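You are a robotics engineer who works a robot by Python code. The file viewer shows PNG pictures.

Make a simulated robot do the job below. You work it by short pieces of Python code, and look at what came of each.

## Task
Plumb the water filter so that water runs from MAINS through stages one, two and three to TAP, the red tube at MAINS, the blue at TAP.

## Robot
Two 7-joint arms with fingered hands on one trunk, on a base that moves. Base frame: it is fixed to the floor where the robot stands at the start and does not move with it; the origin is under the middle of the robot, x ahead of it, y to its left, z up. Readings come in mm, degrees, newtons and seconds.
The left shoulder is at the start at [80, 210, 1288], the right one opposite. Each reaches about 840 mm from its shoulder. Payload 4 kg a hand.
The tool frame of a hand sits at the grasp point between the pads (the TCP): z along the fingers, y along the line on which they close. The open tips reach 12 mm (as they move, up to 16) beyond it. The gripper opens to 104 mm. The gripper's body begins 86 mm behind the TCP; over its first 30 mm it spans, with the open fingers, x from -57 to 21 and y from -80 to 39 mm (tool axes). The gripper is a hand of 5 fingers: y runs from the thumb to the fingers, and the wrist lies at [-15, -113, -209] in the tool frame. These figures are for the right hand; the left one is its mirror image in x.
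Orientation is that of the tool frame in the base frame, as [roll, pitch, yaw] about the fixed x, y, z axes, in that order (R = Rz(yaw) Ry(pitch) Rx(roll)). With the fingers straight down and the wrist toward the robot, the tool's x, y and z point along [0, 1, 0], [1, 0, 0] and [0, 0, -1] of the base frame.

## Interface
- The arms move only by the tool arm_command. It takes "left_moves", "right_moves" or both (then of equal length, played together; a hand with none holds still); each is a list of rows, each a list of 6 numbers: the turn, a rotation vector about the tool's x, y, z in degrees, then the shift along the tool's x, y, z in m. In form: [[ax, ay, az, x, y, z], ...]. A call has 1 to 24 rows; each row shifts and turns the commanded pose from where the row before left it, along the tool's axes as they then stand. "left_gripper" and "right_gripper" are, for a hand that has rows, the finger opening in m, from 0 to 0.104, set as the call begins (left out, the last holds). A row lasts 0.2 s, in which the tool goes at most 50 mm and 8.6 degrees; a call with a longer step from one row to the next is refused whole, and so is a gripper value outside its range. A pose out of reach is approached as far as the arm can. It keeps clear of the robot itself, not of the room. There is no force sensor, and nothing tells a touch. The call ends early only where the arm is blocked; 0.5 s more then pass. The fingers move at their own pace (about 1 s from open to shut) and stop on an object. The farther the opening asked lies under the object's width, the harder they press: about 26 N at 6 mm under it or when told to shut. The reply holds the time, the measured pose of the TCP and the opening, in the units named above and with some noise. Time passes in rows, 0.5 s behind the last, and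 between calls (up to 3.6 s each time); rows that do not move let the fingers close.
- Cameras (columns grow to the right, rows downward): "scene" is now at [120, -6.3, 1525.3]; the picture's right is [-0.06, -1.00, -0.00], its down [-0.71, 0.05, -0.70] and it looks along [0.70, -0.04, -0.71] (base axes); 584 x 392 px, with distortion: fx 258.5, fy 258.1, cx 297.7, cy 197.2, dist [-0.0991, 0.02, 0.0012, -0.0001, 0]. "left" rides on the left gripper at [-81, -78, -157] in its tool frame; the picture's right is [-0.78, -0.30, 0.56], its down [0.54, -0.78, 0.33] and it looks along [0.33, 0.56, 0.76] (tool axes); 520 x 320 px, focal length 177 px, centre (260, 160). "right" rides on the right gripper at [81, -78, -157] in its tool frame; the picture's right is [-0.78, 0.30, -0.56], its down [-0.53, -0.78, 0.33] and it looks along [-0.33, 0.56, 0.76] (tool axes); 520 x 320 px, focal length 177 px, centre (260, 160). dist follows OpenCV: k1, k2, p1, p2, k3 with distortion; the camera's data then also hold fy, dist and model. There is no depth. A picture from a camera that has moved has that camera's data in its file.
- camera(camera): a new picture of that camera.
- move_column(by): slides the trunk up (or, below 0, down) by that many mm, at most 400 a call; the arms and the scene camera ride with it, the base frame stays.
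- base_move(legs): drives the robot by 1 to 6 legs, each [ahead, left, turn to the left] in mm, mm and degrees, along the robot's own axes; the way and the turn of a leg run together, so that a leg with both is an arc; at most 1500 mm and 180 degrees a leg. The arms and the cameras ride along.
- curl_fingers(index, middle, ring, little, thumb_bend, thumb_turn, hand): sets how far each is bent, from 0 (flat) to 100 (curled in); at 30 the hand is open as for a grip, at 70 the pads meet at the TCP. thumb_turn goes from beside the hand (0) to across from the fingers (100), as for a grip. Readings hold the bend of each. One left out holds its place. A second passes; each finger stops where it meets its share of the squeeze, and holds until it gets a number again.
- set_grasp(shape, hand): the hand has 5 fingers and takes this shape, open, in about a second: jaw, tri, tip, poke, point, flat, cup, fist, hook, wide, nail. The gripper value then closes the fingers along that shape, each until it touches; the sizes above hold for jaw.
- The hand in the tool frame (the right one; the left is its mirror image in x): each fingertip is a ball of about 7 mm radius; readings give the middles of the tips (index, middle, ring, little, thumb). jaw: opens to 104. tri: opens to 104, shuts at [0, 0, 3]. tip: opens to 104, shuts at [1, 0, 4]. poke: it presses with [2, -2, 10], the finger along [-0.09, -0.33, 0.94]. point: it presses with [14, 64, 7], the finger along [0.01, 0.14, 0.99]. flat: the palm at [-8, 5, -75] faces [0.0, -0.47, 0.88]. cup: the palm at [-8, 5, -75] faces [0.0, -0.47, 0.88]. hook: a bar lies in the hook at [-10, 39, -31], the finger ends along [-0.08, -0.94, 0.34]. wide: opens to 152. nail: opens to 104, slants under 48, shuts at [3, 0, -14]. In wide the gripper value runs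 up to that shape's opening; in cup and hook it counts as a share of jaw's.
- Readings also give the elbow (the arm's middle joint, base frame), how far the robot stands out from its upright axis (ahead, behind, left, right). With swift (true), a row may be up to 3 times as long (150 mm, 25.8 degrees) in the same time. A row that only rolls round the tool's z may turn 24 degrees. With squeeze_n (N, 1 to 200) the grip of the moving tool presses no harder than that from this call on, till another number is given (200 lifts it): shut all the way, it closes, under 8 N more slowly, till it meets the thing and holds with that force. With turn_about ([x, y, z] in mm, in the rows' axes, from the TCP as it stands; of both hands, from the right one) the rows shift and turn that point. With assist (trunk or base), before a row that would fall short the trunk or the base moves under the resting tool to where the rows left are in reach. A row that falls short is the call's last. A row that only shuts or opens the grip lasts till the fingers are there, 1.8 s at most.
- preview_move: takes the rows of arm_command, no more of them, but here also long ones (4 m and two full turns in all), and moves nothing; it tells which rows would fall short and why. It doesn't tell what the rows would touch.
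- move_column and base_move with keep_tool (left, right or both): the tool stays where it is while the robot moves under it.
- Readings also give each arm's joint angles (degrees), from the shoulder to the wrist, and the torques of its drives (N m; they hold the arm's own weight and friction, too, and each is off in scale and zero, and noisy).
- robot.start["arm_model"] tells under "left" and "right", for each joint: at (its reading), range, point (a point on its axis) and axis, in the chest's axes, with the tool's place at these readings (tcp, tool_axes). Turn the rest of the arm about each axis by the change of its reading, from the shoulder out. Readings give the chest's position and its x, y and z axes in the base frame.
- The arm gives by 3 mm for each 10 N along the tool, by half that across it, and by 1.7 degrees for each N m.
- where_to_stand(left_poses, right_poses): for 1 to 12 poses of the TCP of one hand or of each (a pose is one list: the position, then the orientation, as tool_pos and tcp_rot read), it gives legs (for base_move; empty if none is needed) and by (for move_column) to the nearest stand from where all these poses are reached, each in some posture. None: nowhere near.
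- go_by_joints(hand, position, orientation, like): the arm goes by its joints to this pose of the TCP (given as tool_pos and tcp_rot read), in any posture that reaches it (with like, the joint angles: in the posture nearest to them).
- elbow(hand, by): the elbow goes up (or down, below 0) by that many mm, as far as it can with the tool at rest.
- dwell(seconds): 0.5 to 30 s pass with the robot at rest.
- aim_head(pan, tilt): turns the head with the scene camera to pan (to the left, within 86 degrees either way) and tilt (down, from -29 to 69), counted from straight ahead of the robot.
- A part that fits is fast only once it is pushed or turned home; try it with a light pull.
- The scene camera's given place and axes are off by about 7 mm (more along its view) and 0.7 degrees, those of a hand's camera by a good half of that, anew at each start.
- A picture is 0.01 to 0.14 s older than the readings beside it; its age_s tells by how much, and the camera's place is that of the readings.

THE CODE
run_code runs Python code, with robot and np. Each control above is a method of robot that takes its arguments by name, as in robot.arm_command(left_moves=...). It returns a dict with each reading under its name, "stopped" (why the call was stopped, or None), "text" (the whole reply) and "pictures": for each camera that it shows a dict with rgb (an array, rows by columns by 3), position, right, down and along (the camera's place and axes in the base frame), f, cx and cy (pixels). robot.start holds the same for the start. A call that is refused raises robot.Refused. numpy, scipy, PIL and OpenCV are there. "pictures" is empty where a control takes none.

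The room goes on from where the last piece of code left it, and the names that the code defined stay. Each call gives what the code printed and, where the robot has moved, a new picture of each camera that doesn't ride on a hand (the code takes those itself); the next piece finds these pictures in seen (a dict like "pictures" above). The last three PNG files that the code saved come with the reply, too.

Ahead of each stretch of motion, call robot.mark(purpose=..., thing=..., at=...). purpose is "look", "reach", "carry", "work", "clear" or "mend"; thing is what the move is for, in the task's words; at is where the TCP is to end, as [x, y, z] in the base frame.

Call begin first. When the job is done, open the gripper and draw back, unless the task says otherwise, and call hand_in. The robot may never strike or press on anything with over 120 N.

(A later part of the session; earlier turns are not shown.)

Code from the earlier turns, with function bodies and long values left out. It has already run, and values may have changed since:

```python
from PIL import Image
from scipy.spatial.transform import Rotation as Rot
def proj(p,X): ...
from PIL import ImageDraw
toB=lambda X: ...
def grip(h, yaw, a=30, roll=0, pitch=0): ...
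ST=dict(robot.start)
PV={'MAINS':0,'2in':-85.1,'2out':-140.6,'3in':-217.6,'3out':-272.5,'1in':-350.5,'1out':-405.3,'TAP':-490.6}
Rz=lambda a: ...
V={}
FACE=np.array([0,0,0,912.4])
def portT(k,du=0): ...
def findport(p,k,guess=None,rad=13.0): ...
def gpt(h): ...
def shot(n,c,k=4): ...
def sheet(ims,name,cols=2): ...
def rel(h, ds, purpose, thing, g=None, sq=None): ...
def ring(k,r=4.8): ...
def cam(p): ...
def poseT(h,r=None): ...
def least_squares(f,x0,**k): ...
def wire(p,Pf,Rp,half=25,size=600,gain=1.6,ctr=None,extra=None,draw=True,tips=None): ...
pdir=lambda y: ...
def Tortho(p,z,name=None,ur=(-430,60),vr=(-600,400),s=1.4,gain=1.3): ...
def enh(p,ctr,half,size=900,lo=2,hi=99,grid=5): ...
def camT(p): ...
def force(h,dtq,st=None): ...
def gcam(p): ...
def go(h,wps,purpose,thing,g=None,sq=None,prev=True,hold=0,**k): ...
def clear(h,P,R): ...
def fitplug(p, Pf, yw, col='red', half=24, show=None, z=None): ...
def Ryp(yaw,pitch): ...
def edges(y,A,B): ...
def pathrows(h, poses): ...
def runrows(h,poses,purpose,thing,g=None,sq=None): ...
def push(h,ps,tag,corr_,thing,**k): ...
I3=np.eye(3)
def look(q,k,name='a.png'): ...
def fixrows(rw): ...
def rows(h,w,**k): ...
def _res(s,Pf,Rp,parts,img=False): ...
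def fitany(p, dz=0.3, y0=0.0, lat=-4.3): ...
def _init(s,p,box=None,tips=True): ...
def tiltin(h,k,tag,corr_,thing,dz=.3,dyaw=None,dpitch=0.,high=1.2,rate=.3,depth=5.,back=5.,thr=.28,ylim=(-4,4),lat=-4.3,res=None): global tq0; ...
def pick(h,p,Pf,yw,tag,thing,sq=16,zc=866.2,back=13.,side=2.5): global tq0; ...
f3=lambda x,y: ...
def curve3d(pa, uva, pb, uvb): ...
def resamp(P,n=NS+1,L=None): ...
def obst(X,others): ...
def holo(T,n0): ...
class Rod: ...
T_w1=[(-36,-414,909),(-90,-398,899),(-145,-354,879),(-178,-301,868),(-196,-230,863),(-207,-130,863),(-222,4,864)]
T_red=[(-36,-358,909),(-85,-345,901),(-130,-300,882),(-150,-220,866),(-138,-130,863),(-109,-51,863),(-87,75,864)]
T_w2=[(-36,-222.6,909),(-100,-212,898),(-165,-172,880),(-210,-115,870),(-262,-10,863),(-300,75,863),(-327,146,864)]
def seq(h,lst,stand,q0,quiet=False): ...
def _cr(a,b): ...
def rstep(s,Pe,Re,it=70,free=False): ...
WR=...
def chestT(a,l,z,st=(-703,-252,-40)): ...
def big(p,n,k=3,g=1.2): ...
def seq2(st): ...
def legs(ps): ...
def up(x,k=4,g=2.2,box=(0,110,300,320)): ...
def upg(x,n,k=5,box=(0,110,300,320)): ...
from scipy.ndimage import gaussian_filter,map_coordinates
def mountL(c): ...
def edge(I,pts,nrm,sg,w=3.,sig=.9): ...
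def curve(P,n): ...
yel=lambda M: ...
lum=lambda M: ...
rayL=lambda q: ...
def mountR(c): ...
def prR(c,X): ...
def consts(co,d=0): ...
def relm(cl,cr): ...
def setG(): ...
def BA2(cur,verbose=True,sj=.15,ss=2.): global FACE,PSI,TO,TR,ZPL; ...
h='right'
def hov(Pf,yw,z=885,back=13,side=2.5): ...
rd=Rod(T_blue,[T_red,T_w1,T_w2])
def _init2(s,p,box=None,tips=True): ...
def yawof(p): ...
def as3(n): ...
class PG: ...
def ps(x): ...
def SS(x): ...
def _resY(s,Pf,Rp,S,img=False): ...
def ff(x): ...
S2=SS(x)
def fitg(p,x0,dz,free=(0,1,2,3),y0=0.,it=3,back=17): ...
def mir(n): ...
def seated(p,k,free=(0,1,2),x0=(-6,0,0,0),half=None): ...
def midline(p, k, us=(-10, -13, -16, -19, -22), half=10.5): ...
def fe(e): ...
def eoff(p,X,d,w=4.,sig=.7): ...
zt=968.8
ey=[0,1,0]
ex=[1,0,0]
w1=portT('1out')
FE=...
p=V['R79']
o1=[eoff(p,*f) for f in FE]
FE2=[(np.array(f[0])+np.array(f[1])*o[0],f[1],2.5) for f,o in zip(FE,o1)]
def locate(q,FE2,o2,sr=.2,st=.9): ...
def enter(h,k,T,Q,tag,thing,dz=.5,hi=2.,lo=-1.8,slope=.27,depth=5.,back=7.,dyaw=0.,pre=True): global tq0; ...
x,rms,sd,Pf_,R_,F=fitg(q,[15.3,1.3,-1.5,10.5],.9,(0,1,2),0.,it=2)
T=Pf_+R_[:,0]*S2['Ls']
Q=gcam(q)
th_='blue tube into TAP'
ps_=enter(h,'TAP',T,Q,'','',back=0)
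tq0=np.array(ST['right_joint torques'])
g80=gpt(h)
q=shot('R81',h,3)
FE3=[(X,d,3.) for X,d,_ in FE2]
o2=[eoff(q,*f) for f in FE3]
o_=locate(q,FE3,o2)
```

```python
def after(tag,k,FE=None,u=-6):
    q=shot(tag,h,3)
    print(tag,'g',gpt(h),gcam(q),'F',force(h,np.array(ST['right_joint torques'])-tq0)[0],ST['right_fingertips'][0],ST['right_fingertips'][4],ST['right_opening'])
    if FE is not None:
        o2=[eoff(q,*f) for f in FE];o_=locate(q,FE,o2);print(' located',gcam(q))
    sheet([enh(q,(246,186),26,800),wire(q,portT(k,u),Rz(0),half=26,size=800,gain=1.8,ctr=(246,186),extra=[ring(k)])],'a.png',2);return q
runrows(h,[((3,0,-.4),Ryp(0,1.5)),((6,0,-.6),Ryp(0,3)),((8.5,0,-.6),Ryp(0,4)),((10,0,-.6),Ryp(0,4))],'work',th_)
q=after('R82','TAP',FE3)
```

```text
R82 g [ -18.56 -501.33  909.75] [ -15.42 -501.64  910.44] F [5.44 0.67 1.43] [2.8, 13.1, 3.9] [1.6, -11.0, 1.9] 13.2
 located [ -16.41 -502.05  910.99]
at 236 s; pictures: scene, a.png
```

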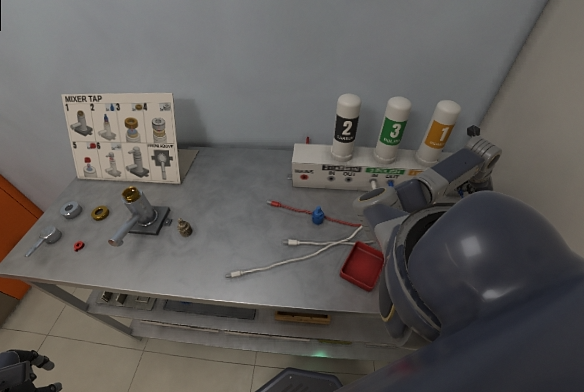

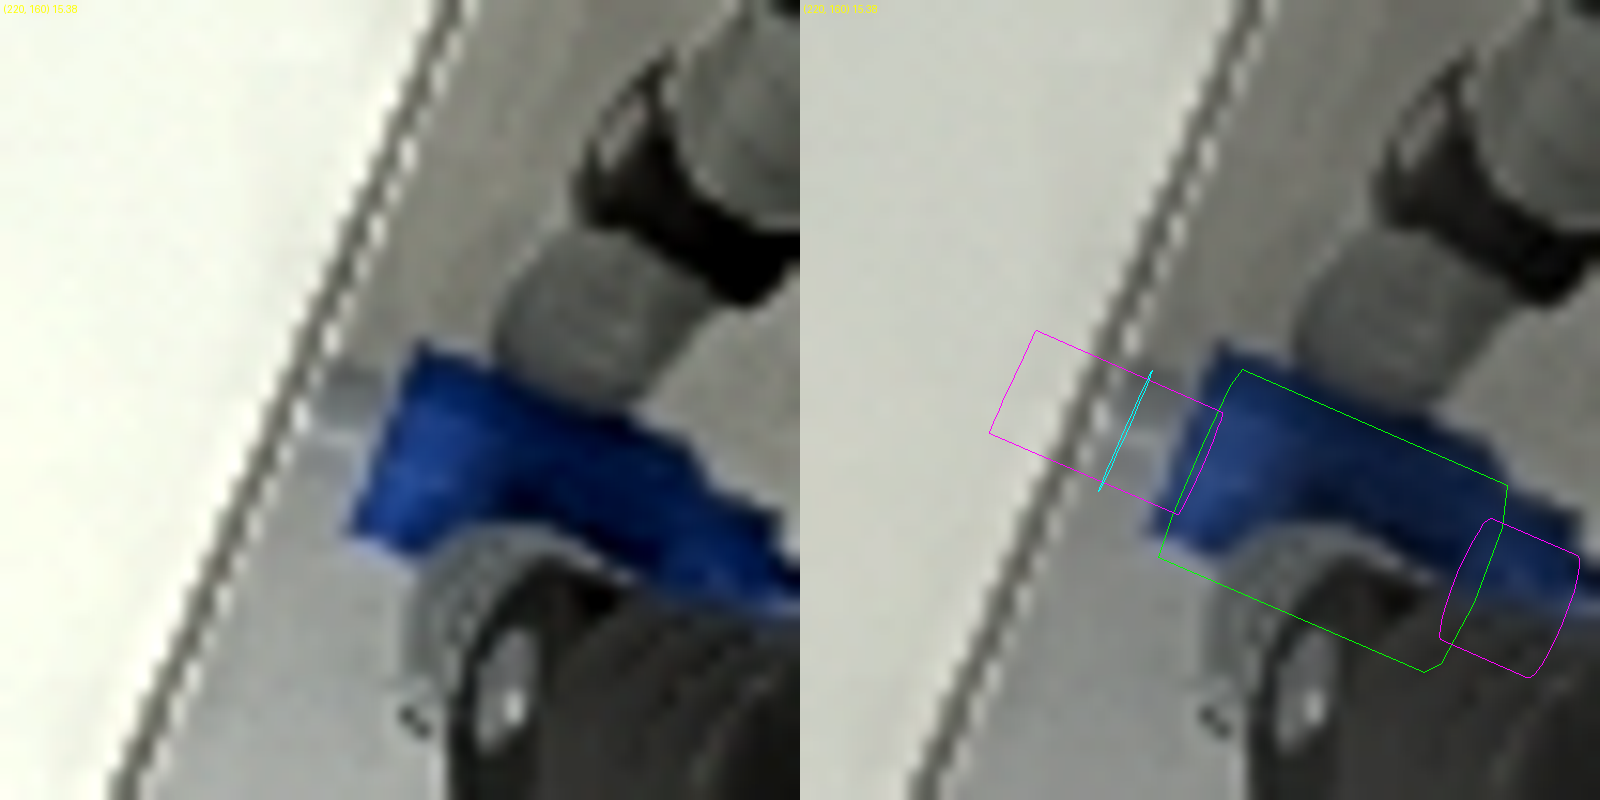

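```python
def depthcmp(q,ks):
    # gap between the box's top edge and each plug's front, in the port's height
    c=cam(q);g=gaussian_filter(q['rgb'].astype(float),(.4,.4,0));t=np.arange(-16,8,.1);ims=[]
    for k in ks:
        uu,vv=np.meshgrid(np.linspace(8,-32,600),np.linspace(20,-20,600),indexing='ij');X=np.stack([uu,vv+PV[k],0*uu+FACE[3]+3],-1).reshape(-1,3);uv=proj(c,toB(X))
        I=np.stack([map_coordinates(q['rgb'][...,i].astype(float),[uv[:,1],uv[:,0]],order=3,mode='nearest') for i in range(3)],-1).reshape(600,600,3)
        im=Image.fromarray(np.clip(I*1.7,0,255).astype(np.uint8));d=ImageDraw.Draw(im)
        for u in range(0,-16,-2): y=(8-u)*15;d.line([0,y,25,y],fill=(255,0,0));d.text((28,y-5),str(u),fill=(255,0,0));d.line([575,y,600,y],fill=(255,0,0))
        d.text((300,3),k,fill=(255,0,0));ims.append(im)
    return ims
q.pop('fit',None);q['e']=np.zeros(6)
FE4=[(X,d,4.5 if X[2]>950 else 3) for X,d,_ in FE2];o2=[eoff(q,*f) for f in FE4];print(np.round([o[0] for o in o2],1))
keep=[i for i in range(len(FE4)) if i<9 or i>=17];o_=locate(q,[FE4[i] for i in keep],[o2[i] for i in keep]);print(o_.x,gcam(q),camT(q)[0])
sheet(depthcmp(V['R81'],['1out','TAP'])+depthcmp(q,['1out','TAP']),'a.png',2)
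```

```text
[-0.7 -0.8 -0.9 -1.2 -1.3 -1.1  4.5  4.5  4.5  0.3  0.2  0.4  0.4  0.3  0.3  0.2  3.   3.   3.   2.9]
[-0.14  0.33 -0.12  1.41  1.06  1.96] [ -18.57 -501.93  908.69] [   3.88 -455.19 1104.65]
at 236 s; pictures: a.png
```

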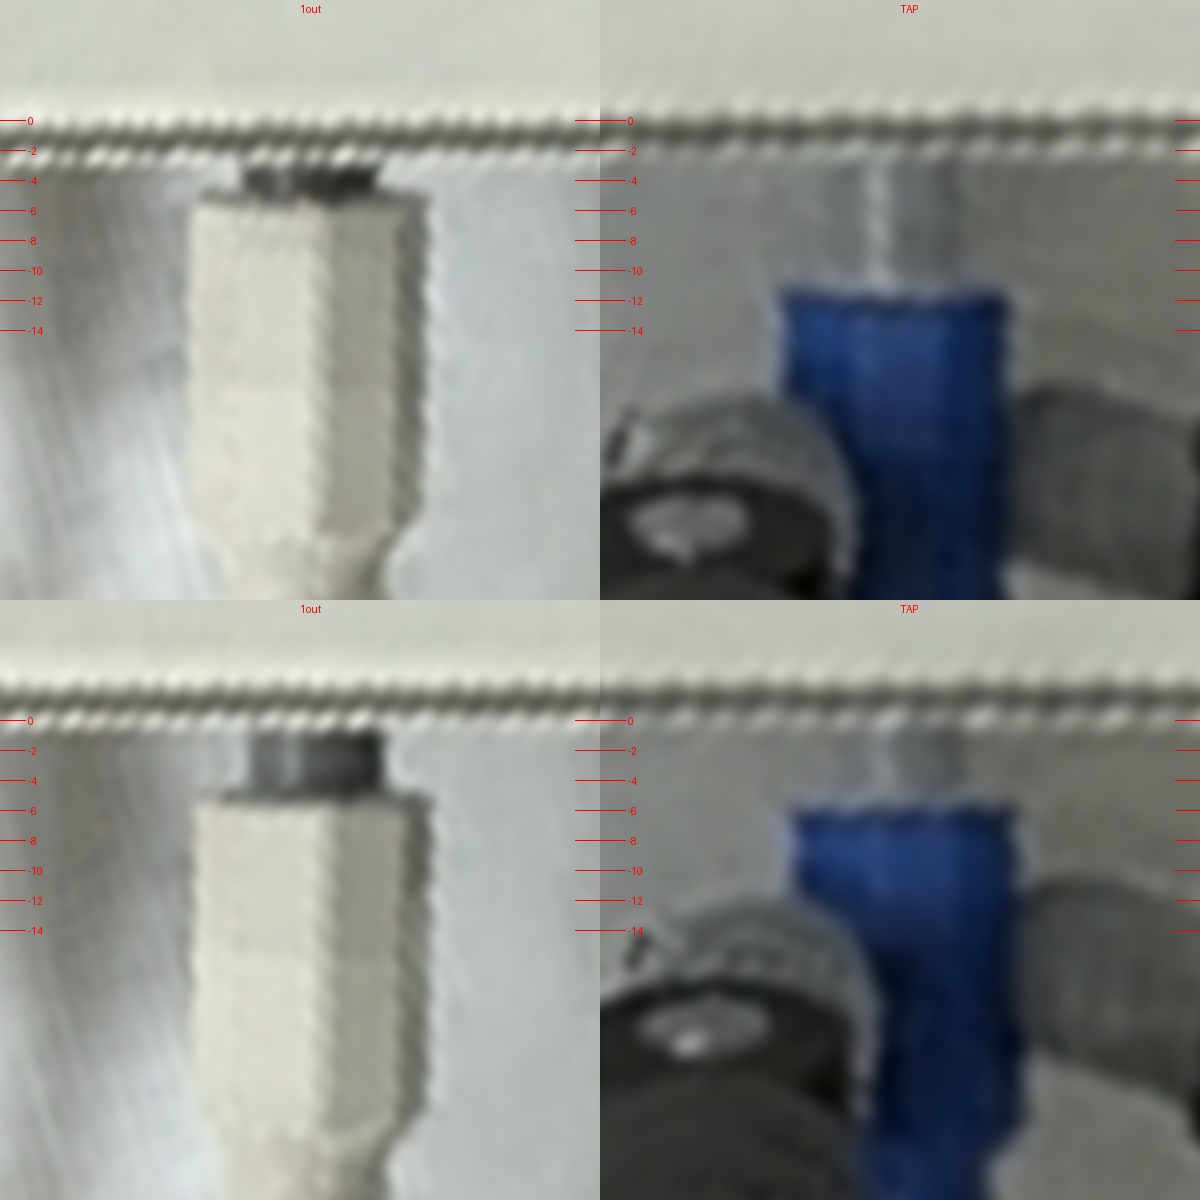

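```python
def relock(q,FE=FE2):
    # coarse shift first (the readings are noisy), then the edges
    q.pop('fit',None);q['e']=np.zeros(6);c=cam(q);g=gaussian_filter(q['rgb'].astype(float),(.7,.7,0))
    F1=[(X,d,7. if (X[2]>950) else 5.) for X,d,_ in FE[:9]];o2=[eoff(q,*f) for f in F1];locate(q,F1,o2,.3,1.5)
    F1=[(X,d,2.) for X,d,_ in FE];o2=[eoff(q,*f) for f in F1];return locate(q,F1,o2,.3,1.5)
runrows(h,[((1.5,.2,-.6),I3),((2.8,.3,-1.),I3)],'work',th_)
q=after('R83','TAP');relock(q);print(gcam(q))
sheet(depthcmp(V['R82'],['1out','TAP'])+depthcmp(q,['1out','TAP']),'a.png',2)
```

```text
R83 g [ -16.9  -500.11  909.55] [ -14.41 -501.09  910.33] F [ 8.59  0.79 -0.02] [2.8, 13.1, 3.9] [1.6, -11.0, 1.9] 13.5
[ -18.21 -501.32  907.93]
at 236 s; pictures: scene, a.png
```

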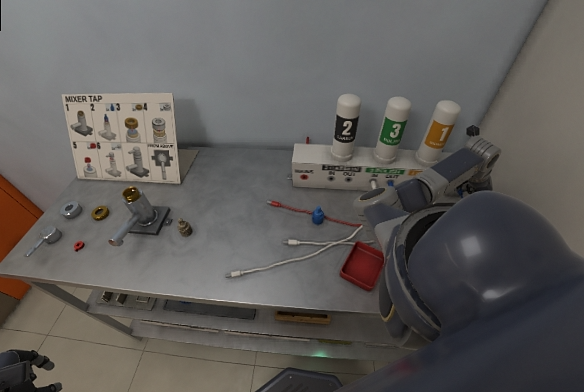

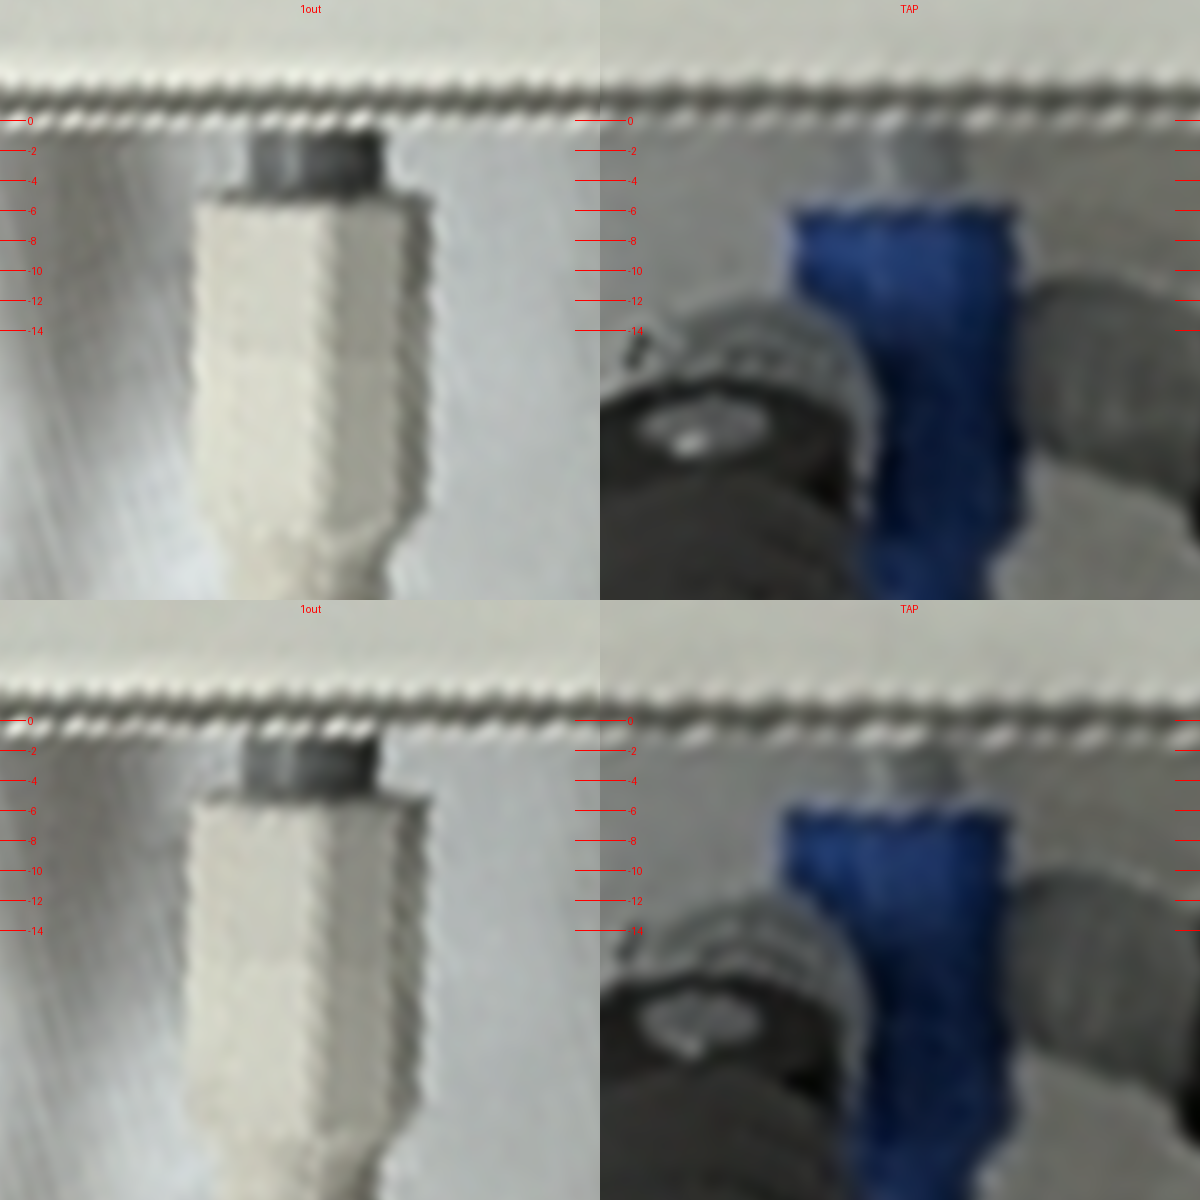

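```python
runrows(h,[((1.3,0,-.3),I3),((2.4,0,-.5),I3)],'work',th_)
q=after('R84','TAP');relock(q);print(gcam(q))
sheet(depthcmp(V['R83'],['1out','TAP'])+depthcmp(q,['1out','TAP']),'a.png',2)
```

```text
R84 g [ -15.5  -501.28  909.35] [ -14.62 -501.07  908.43] F [10.9  0.5 -1.5] [3.0, 12.0, 3.4] [1.6, -11.0, 1.9] 12.8
[ -17.42 -501.3   907.7 ]
at 237 s; pictures: scene, a.png
```

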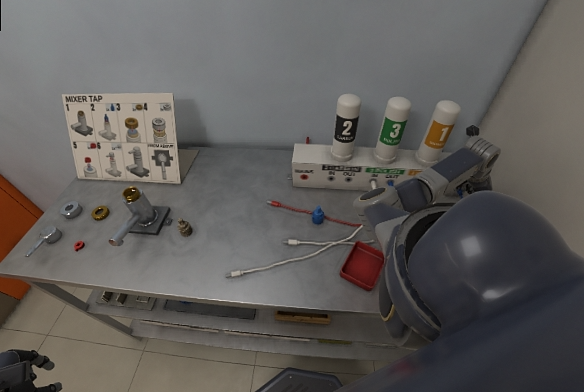

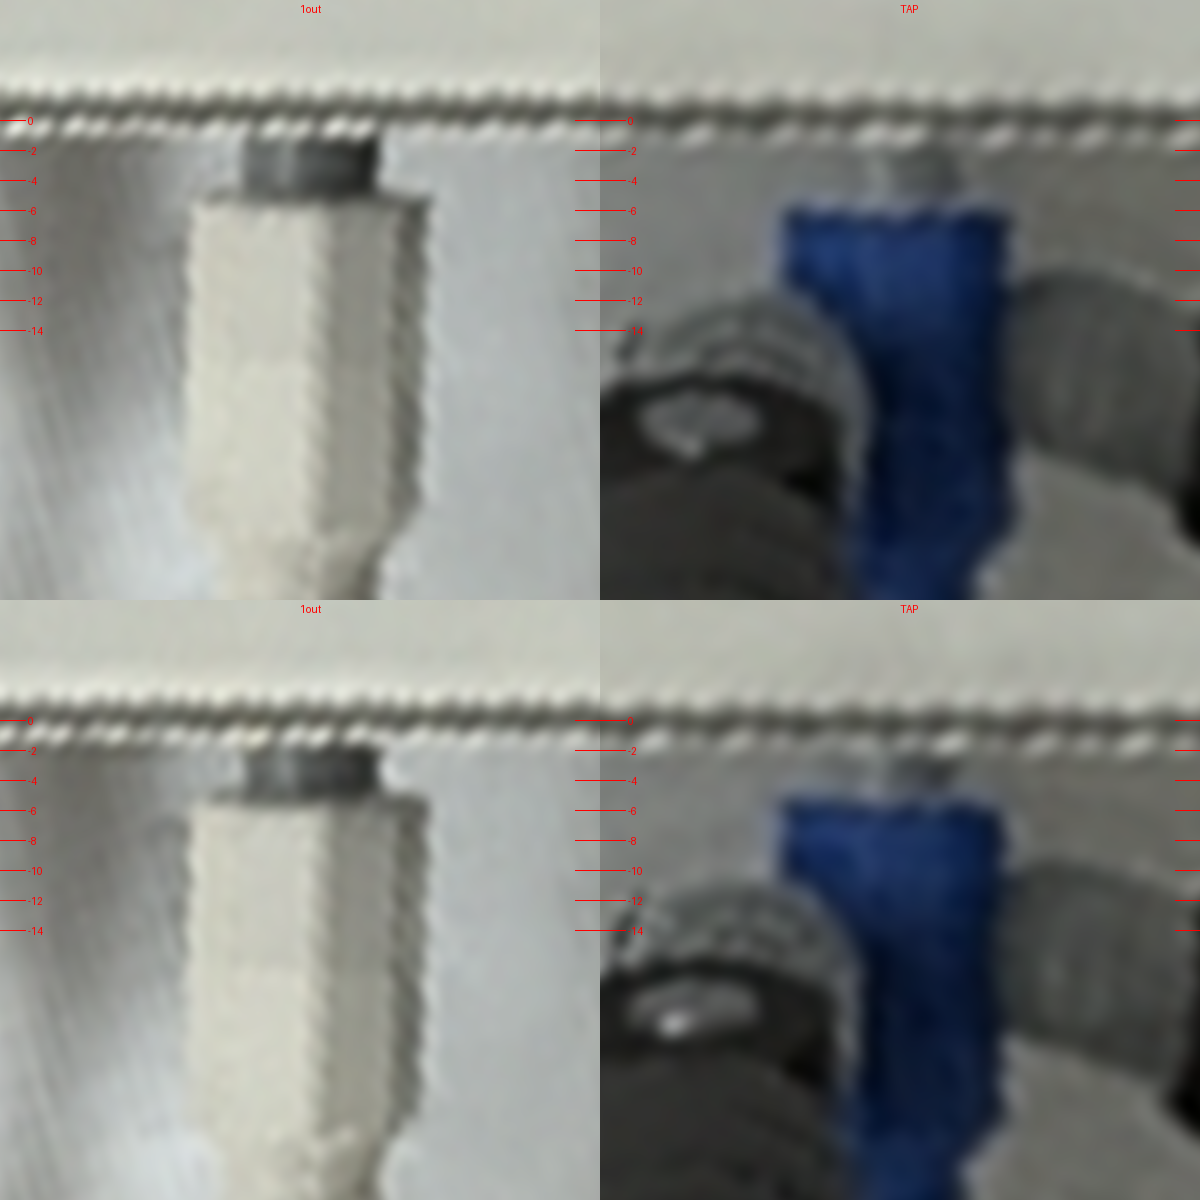

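```python
runrows(h,[((1.2,0,0),I3),((-3,0,.3),I3),((-9,0,.7),I3),((-13,0,1),I3)],'work','pull check of the blue tube at TAP')
q=after('R85','TAP');relock(q);print(gcam(q))
sheet(depthcmp(V['R84'],['1out','TAP'])+depthcmp(q,['1out','TAP']),'a.png',2)
```

```text
R85 g [ -19.56 -500.33  909.06] [ -17.41 -500.53  909.73] F [-4.37  2.41 -0.87] [3.7, 11.9, 4.1] [5.2, -10.9, 1.9] 12.6
[ -20.58 -500.1   907.65]
at 238 s; pictures: scene, a.png
```

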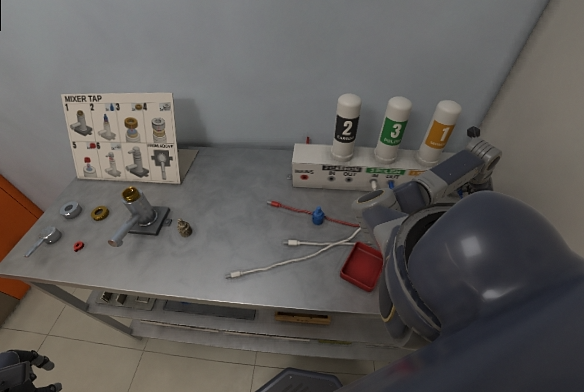

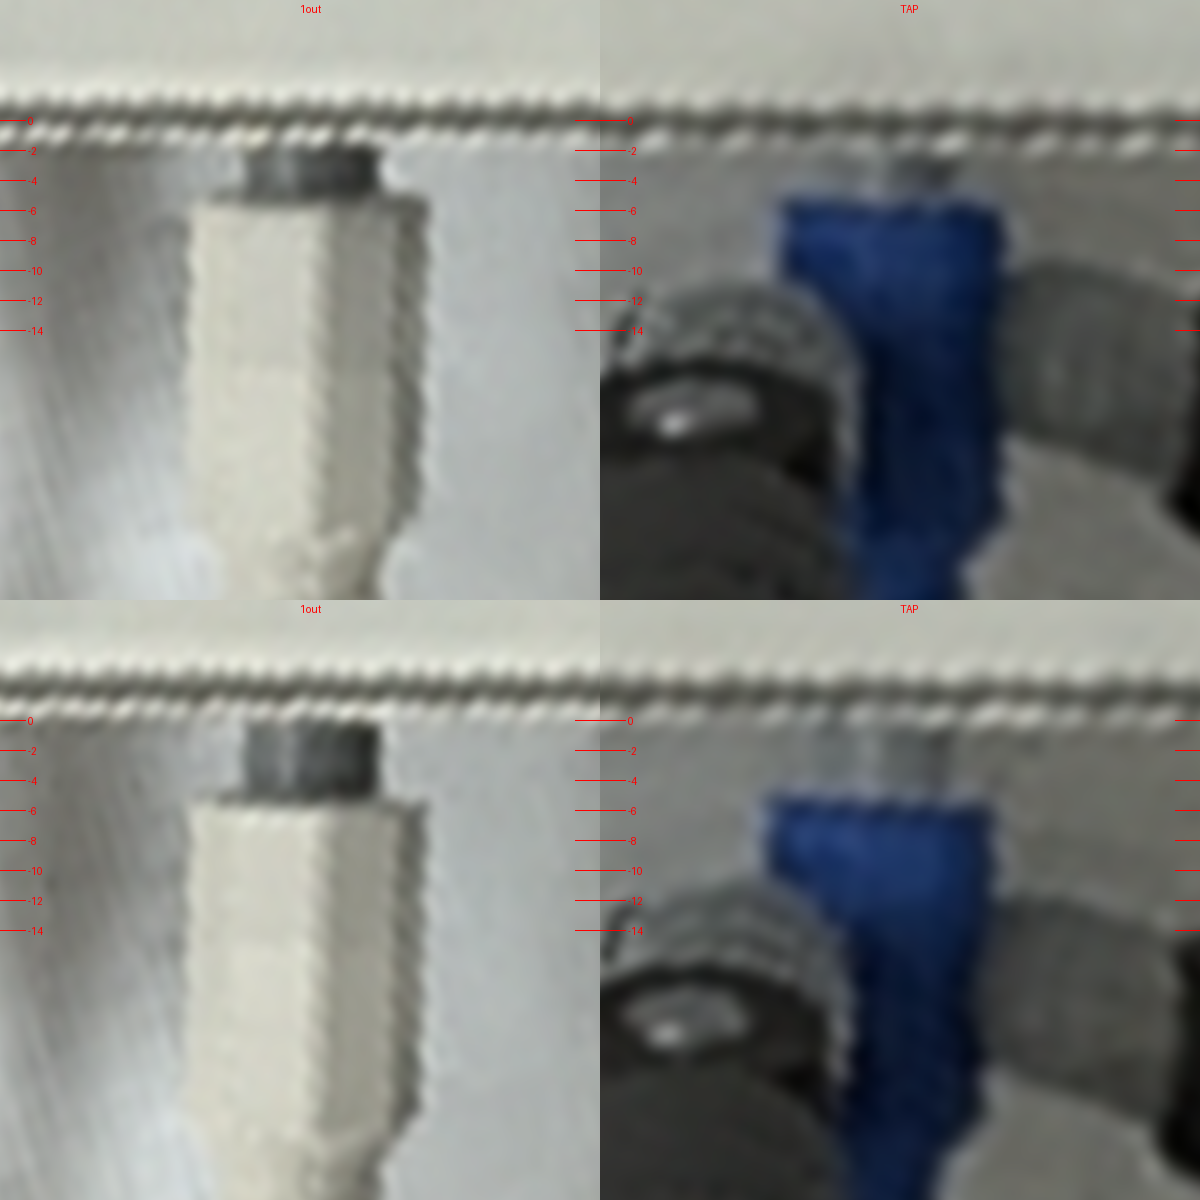

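```python
s=dict(seen['scene']);s['cam']='scene';s['st']=dict(ST)
for k in('MAINS','2in','2out'): r=findport(s,k);print(k,r[0]-proj(cam(s),toB(portT(k))),r[1])
Pr1,yr1=fitplug(s,np.array([-83,95,0]),74,'red',half=14)
Tortho(s,865,'b.png',ur=(-400,40),vr=(-330,260),s=2.4)
print(np.round(T_red),np.round(T_w1),np.round(T_w2),WR)
rr=Rod(T_red,[T_w1]);rr.run(WR,ds=25);rr.plot('a.png',2)
```

```text
MAINS [ 0.08 -0.16] 0.32551104613270193
2in [ 0.05 -0.08] 0.1693396576548585
2out [ 0.06 -0.09] 0.16207694338716827
fit [-82.94  95.16  75.6 ] 0.08
[[ -36 -358  909]
 [ -85 -345  901]
 [-130 -300  882]
 [-150 -220  866]
 [-138 -130  863]
 [-109  -51  863]
 [ -87   75  864]] [[ -36 -414  909]
 [ -90 -398  899]
 [-145 -354  879]
 [-178 -301  868]
 [-196 -230  863]
 [-207 -130  863]
 [-222    4  864]] [[ -36. -223.  909.]
 [-100. -212.  898.]
 [-165. -172.  880.]
 [-210. -115.  870.]
 [-262.  -10.  863.]
 [-300.   75.  863.]
 [-327.  146.  864.]] [(-83, 91, 868, 78, 0), (-83, 93, 900, 78, 5), (-88, 92, 985, 76, 25), (-120, 75, 1035, 62, 35), (-150, 50, 1010, 40, 28), (-125, 20, 945, 15, 10), (-80, 3, 912, 2, 0), (-48, 0, 909, 0, 0), (-20, 0, 909, 0, 0)]
[-83.  91. 868.  78.   0.] tw   20 pitchM  -4.3 yawM   5.2 twM   1.4 F [  92. -115. -121.] cart 191 stem 1 tray 0
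[-83.  93. 892.  78.   4.] tw   21 pitchM  -7.9 yawM   3.8 twM   1.4 F [  32. -218. -189.] cart 185 stem 2 tray 0
[-84.  93. 917.  78.   9.] tw   20 pitchM  -9.1 yawM   4.0 twM   1.4 F [  33. -212. -227.] cart 158 stem 3 tray 0
[-85.  93. 941.  77.  15.] tw   19 pitchM  -7.4 yawM   3.9 twM   1.3 F [  11. -247. -237.] cart 123 stem 3 tray 0
[-87.  92. 965.  76.  20.] tw   14 pitchM  -7.8 yawM   1.2 twM   1.0 F [ -47. -263. -297.] cart 0 stem 0 tray 0
[-91.  91. 989.  75.  26.] tw    9 pitchM  -6.0 yawM   2.7 twM   0.6 F [ -39. -272. -309.] cart 0 stem 0 tray 0
[-103.   84. 1009.   69.   30.] tw    2 pitchM  -5.0 yawM   6.1 twM   0.1 F [ -16. -251. -300.] cart 4 stem 0 tray 0
[-116.   77. 1028.   64.   34.] tw   -7 pitchM  -4.7 yawM   9.8 twM  -0.5 F [   3. -285. -335.] cart 0 stem 0 tray 0
[-127.   69. 1029.   57.   33.] tw  -13 pitchM  -6.3 yawM  13.1 twM  -0.9 F [  18. -269. -332.] cart 0 stem 0 tray 0
[-139.   60. 1020.   48.   31.] tw  -18 pitchM  -9.1 yawM  16.2 twM  -1.2 F [  33. -245. -322.] cart 0 stem 0 tray 0
[-150.   50. 1010.   40.   28.] tw  -23 pitchM -11.7 yawM  19.6 twM  -1.6 F [  51. -235. -314.] cart 0 stem 0 tray 0
[-142.   41.  990.   32.   22.] tw  -22 pitchM -14.8 yawM  20.6 twM  -1.5 F [  49. -198. -297.] cart 0 stem 0 tray 0
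[-134.   31.  969.   24.   17.] tw  -21 pitchM -16.7 yawM  21.6 twM  -1.4 F [  47. -164. -273.] cart 0 stem 0 tray 0
[-126.   21.  948.   16.   11.] tw  -18 pitchM -15.5 yawM  21.6 twM  -1.2 F [  49. -103. -219.] cart 0 stem 0 tray 0
[-109.   14.  933.   10.    6.] tw  -13 pitchM -15.0 yawM  21.7 twM  -0.9 F [  41.  -92. -207.] cart 0 stem 0 tray 0
[-90.   7. 919.   5.   2.] tw   -8 pitchM -14.5 yawM  21.8 twM  -0.6 F [  37.  -81. -197.] cart 0 stem 0 tray 0
[-69.   2. 911.   1.   0.] tw   -4 pitchM -14.5 yawM  19.5 twM  -0.3 F [  69.  -21. -179.] cart 0 stem 0 tray 0
[-44.   0. 909.   0.   0.] tw   -2 pitchM -13.1 yawM  19.1 twM  -0.2 F [ -26.  -69. -179.] cart 56 stem 2 tray 0
[-20.   0. 909.   0.   0.] tw    0 pitchM  -5.5 yawM  16.1 twM   0.0 F [-154.  -72.  -85.] cart 204 stem 7 tray 0
at 238 s; pictures: b.png, a.png
```

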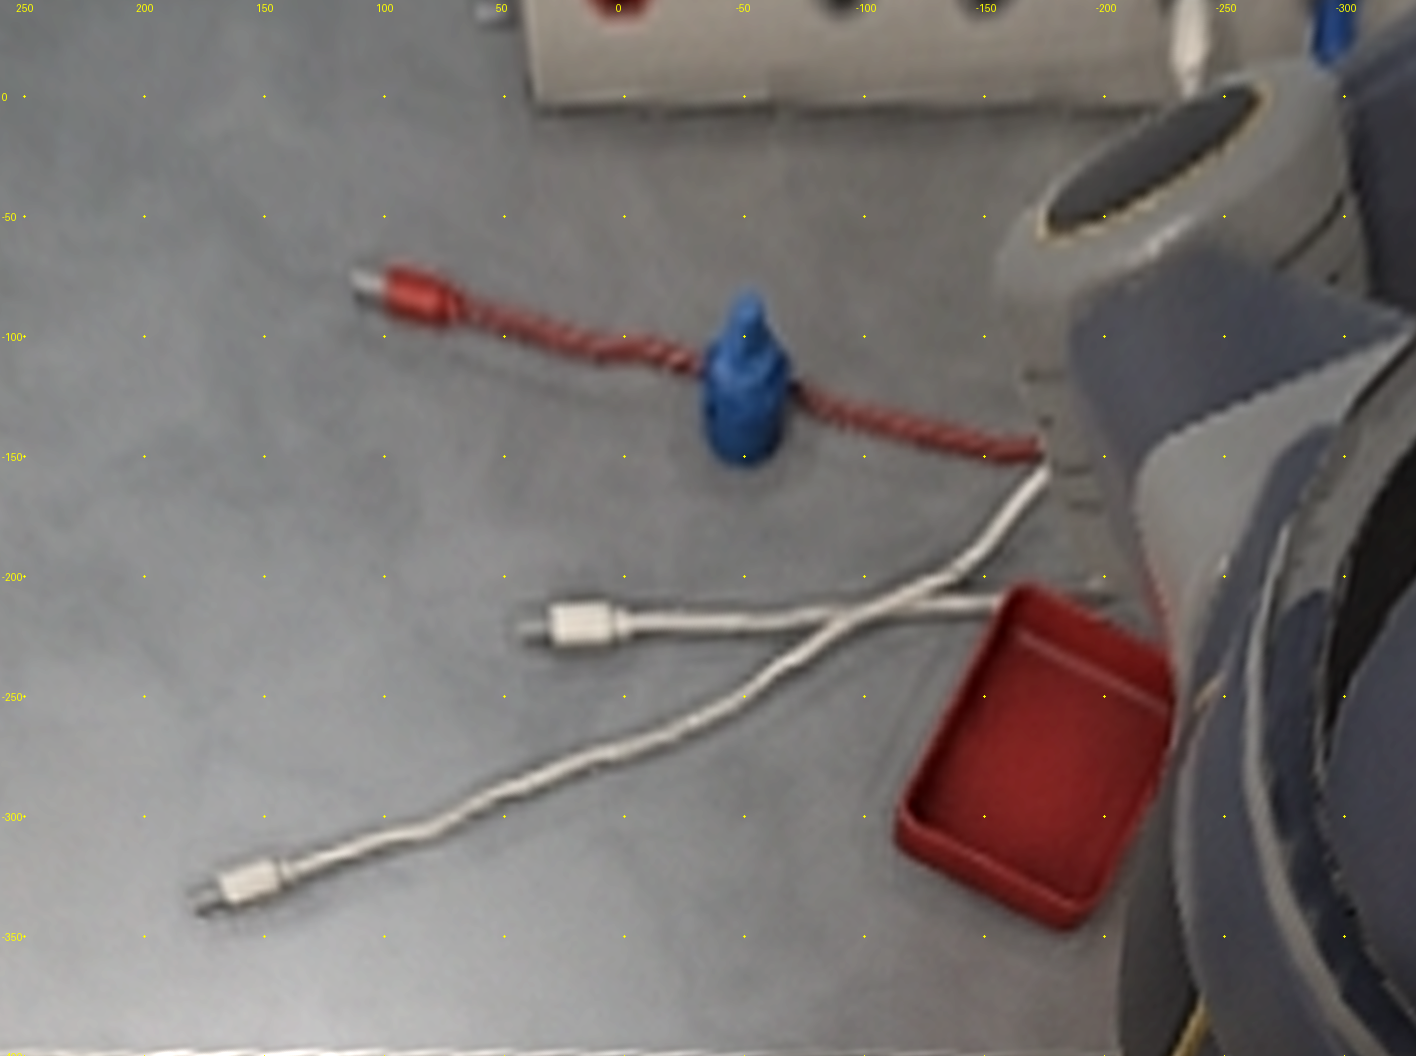

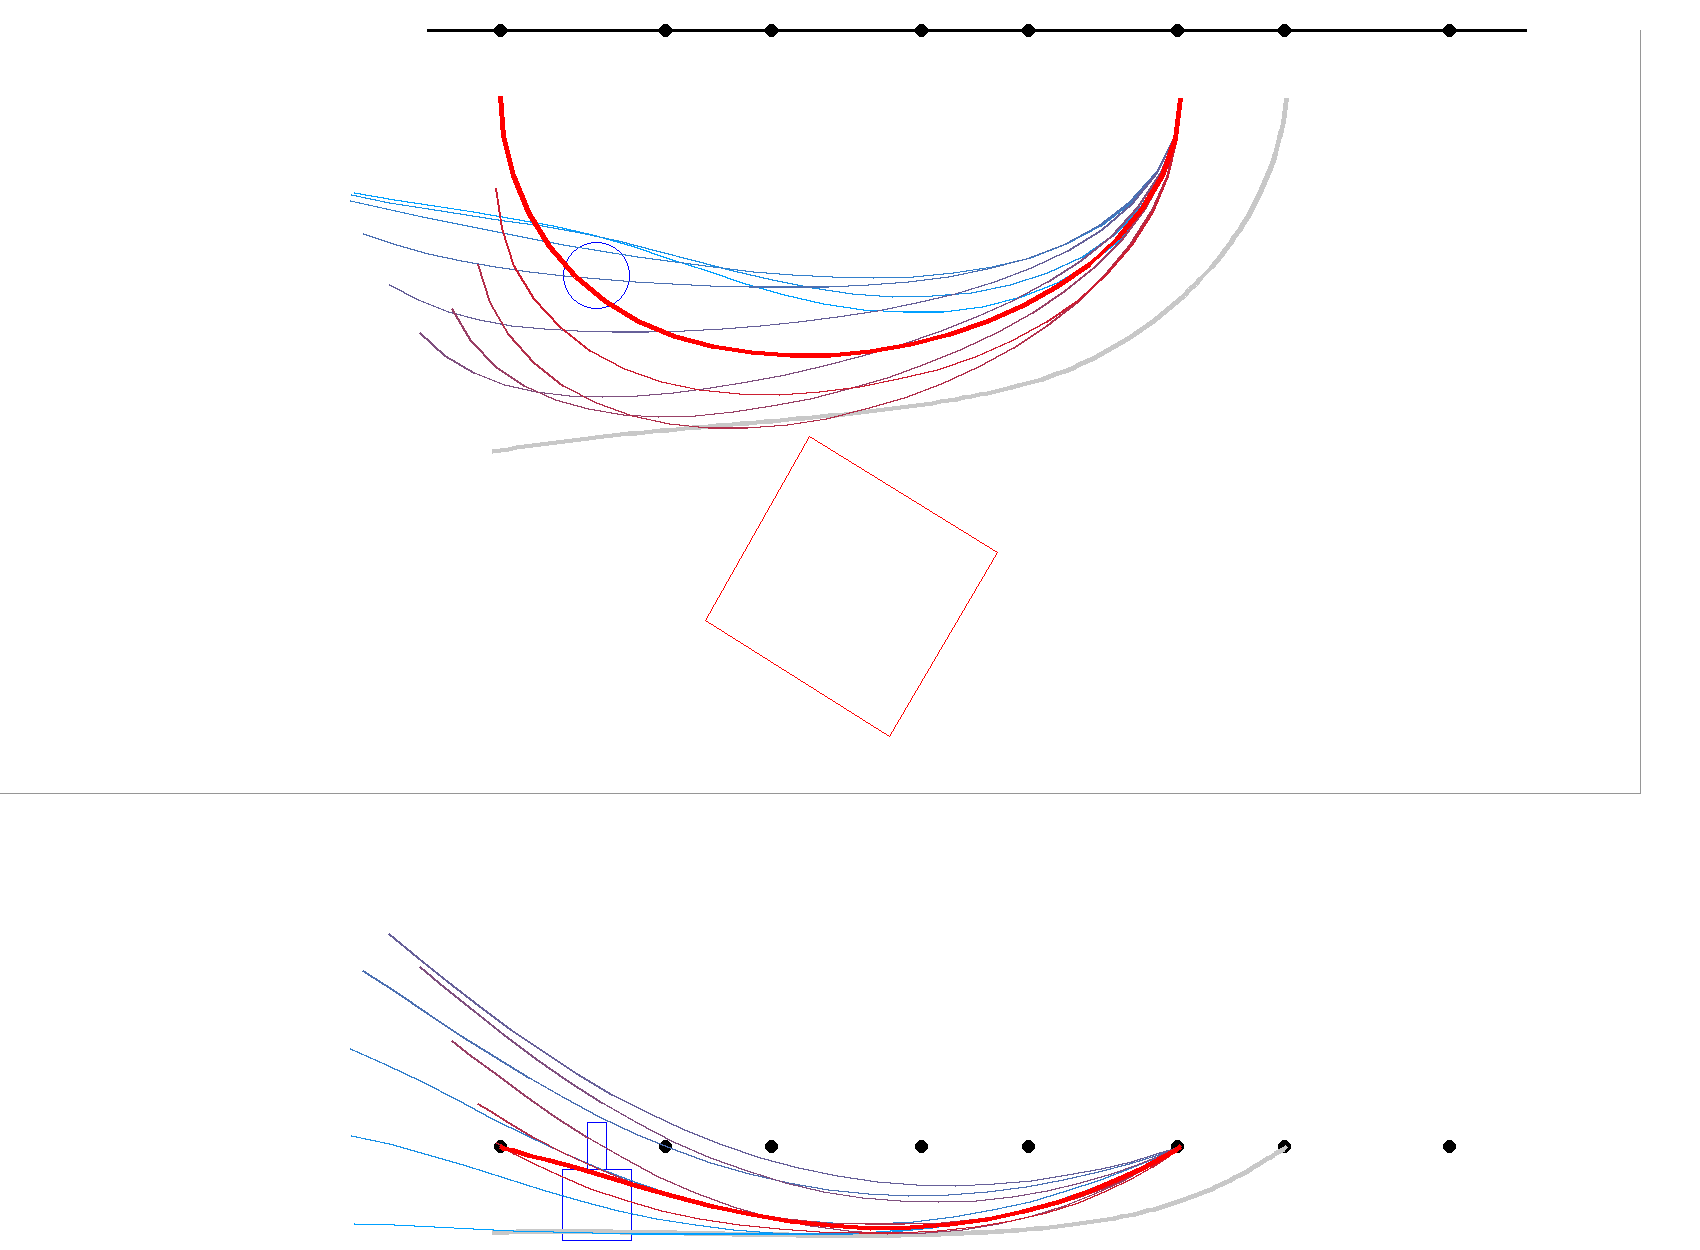

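```python
Xblue=rd.X.copy()
rel(h,[(3.5,0,0),(0,0,0)],'clear','blue tube at TAP',g=31)
PrF=Pr1+2*pdir(yr1)+[-.8,0,0];Hh=hov(PrF,yr1);Rg=grip(h,yr1,7);g0=gpt(h)
wps=[(g0+[-6,0,22],grip(h,-2,20,10),18),(np.array([-70,-465,985.]),grip(h,2,18,8),42),(np.array([-120,-250,1010.]),grip(h,28,10,2),48),(np.array([-110,0,965.]),grip(h,64,7),48),(Hh+[-1,-4,18],Rg,34),(Hh,Rg,12)]
for w in wps: print(clear(h,w[0],w[1]),end=' ')
go(h,wps,'reach','free end of the red tube',wmax=8)
p=shot('R86',h,4);s=shot('S86','scene',3);big(p,'a.png');big(s,'b.png');print(gcam(p))
```

```text
pinch [ -18.45 -501.24  908.34] moved [ 1.15 -0.92 -0.7 ] turn [ 0.21  0.39 -0.03] open 27.2 stopped None tq [0.55, 12.27, -3.6, 3.72, -0.11, 0.85, 0.04]
36.0 50.1 118.3 249.2 282.0 283.9 22 rows; pinch [-83.68  86.32 882.21] err [ 0.32  2.5  -2.79] rot err [-0.46 -0.43 -0.5 ] open 33.0 q [-25.7, 29.2, 39.0, 86.3, -37.8, -75.5, 40.8] elb [-463.  -34.  977.]
[-83.    85.36 882.6 ]
at 244 s; pictures: scene, a.png, b.png
```

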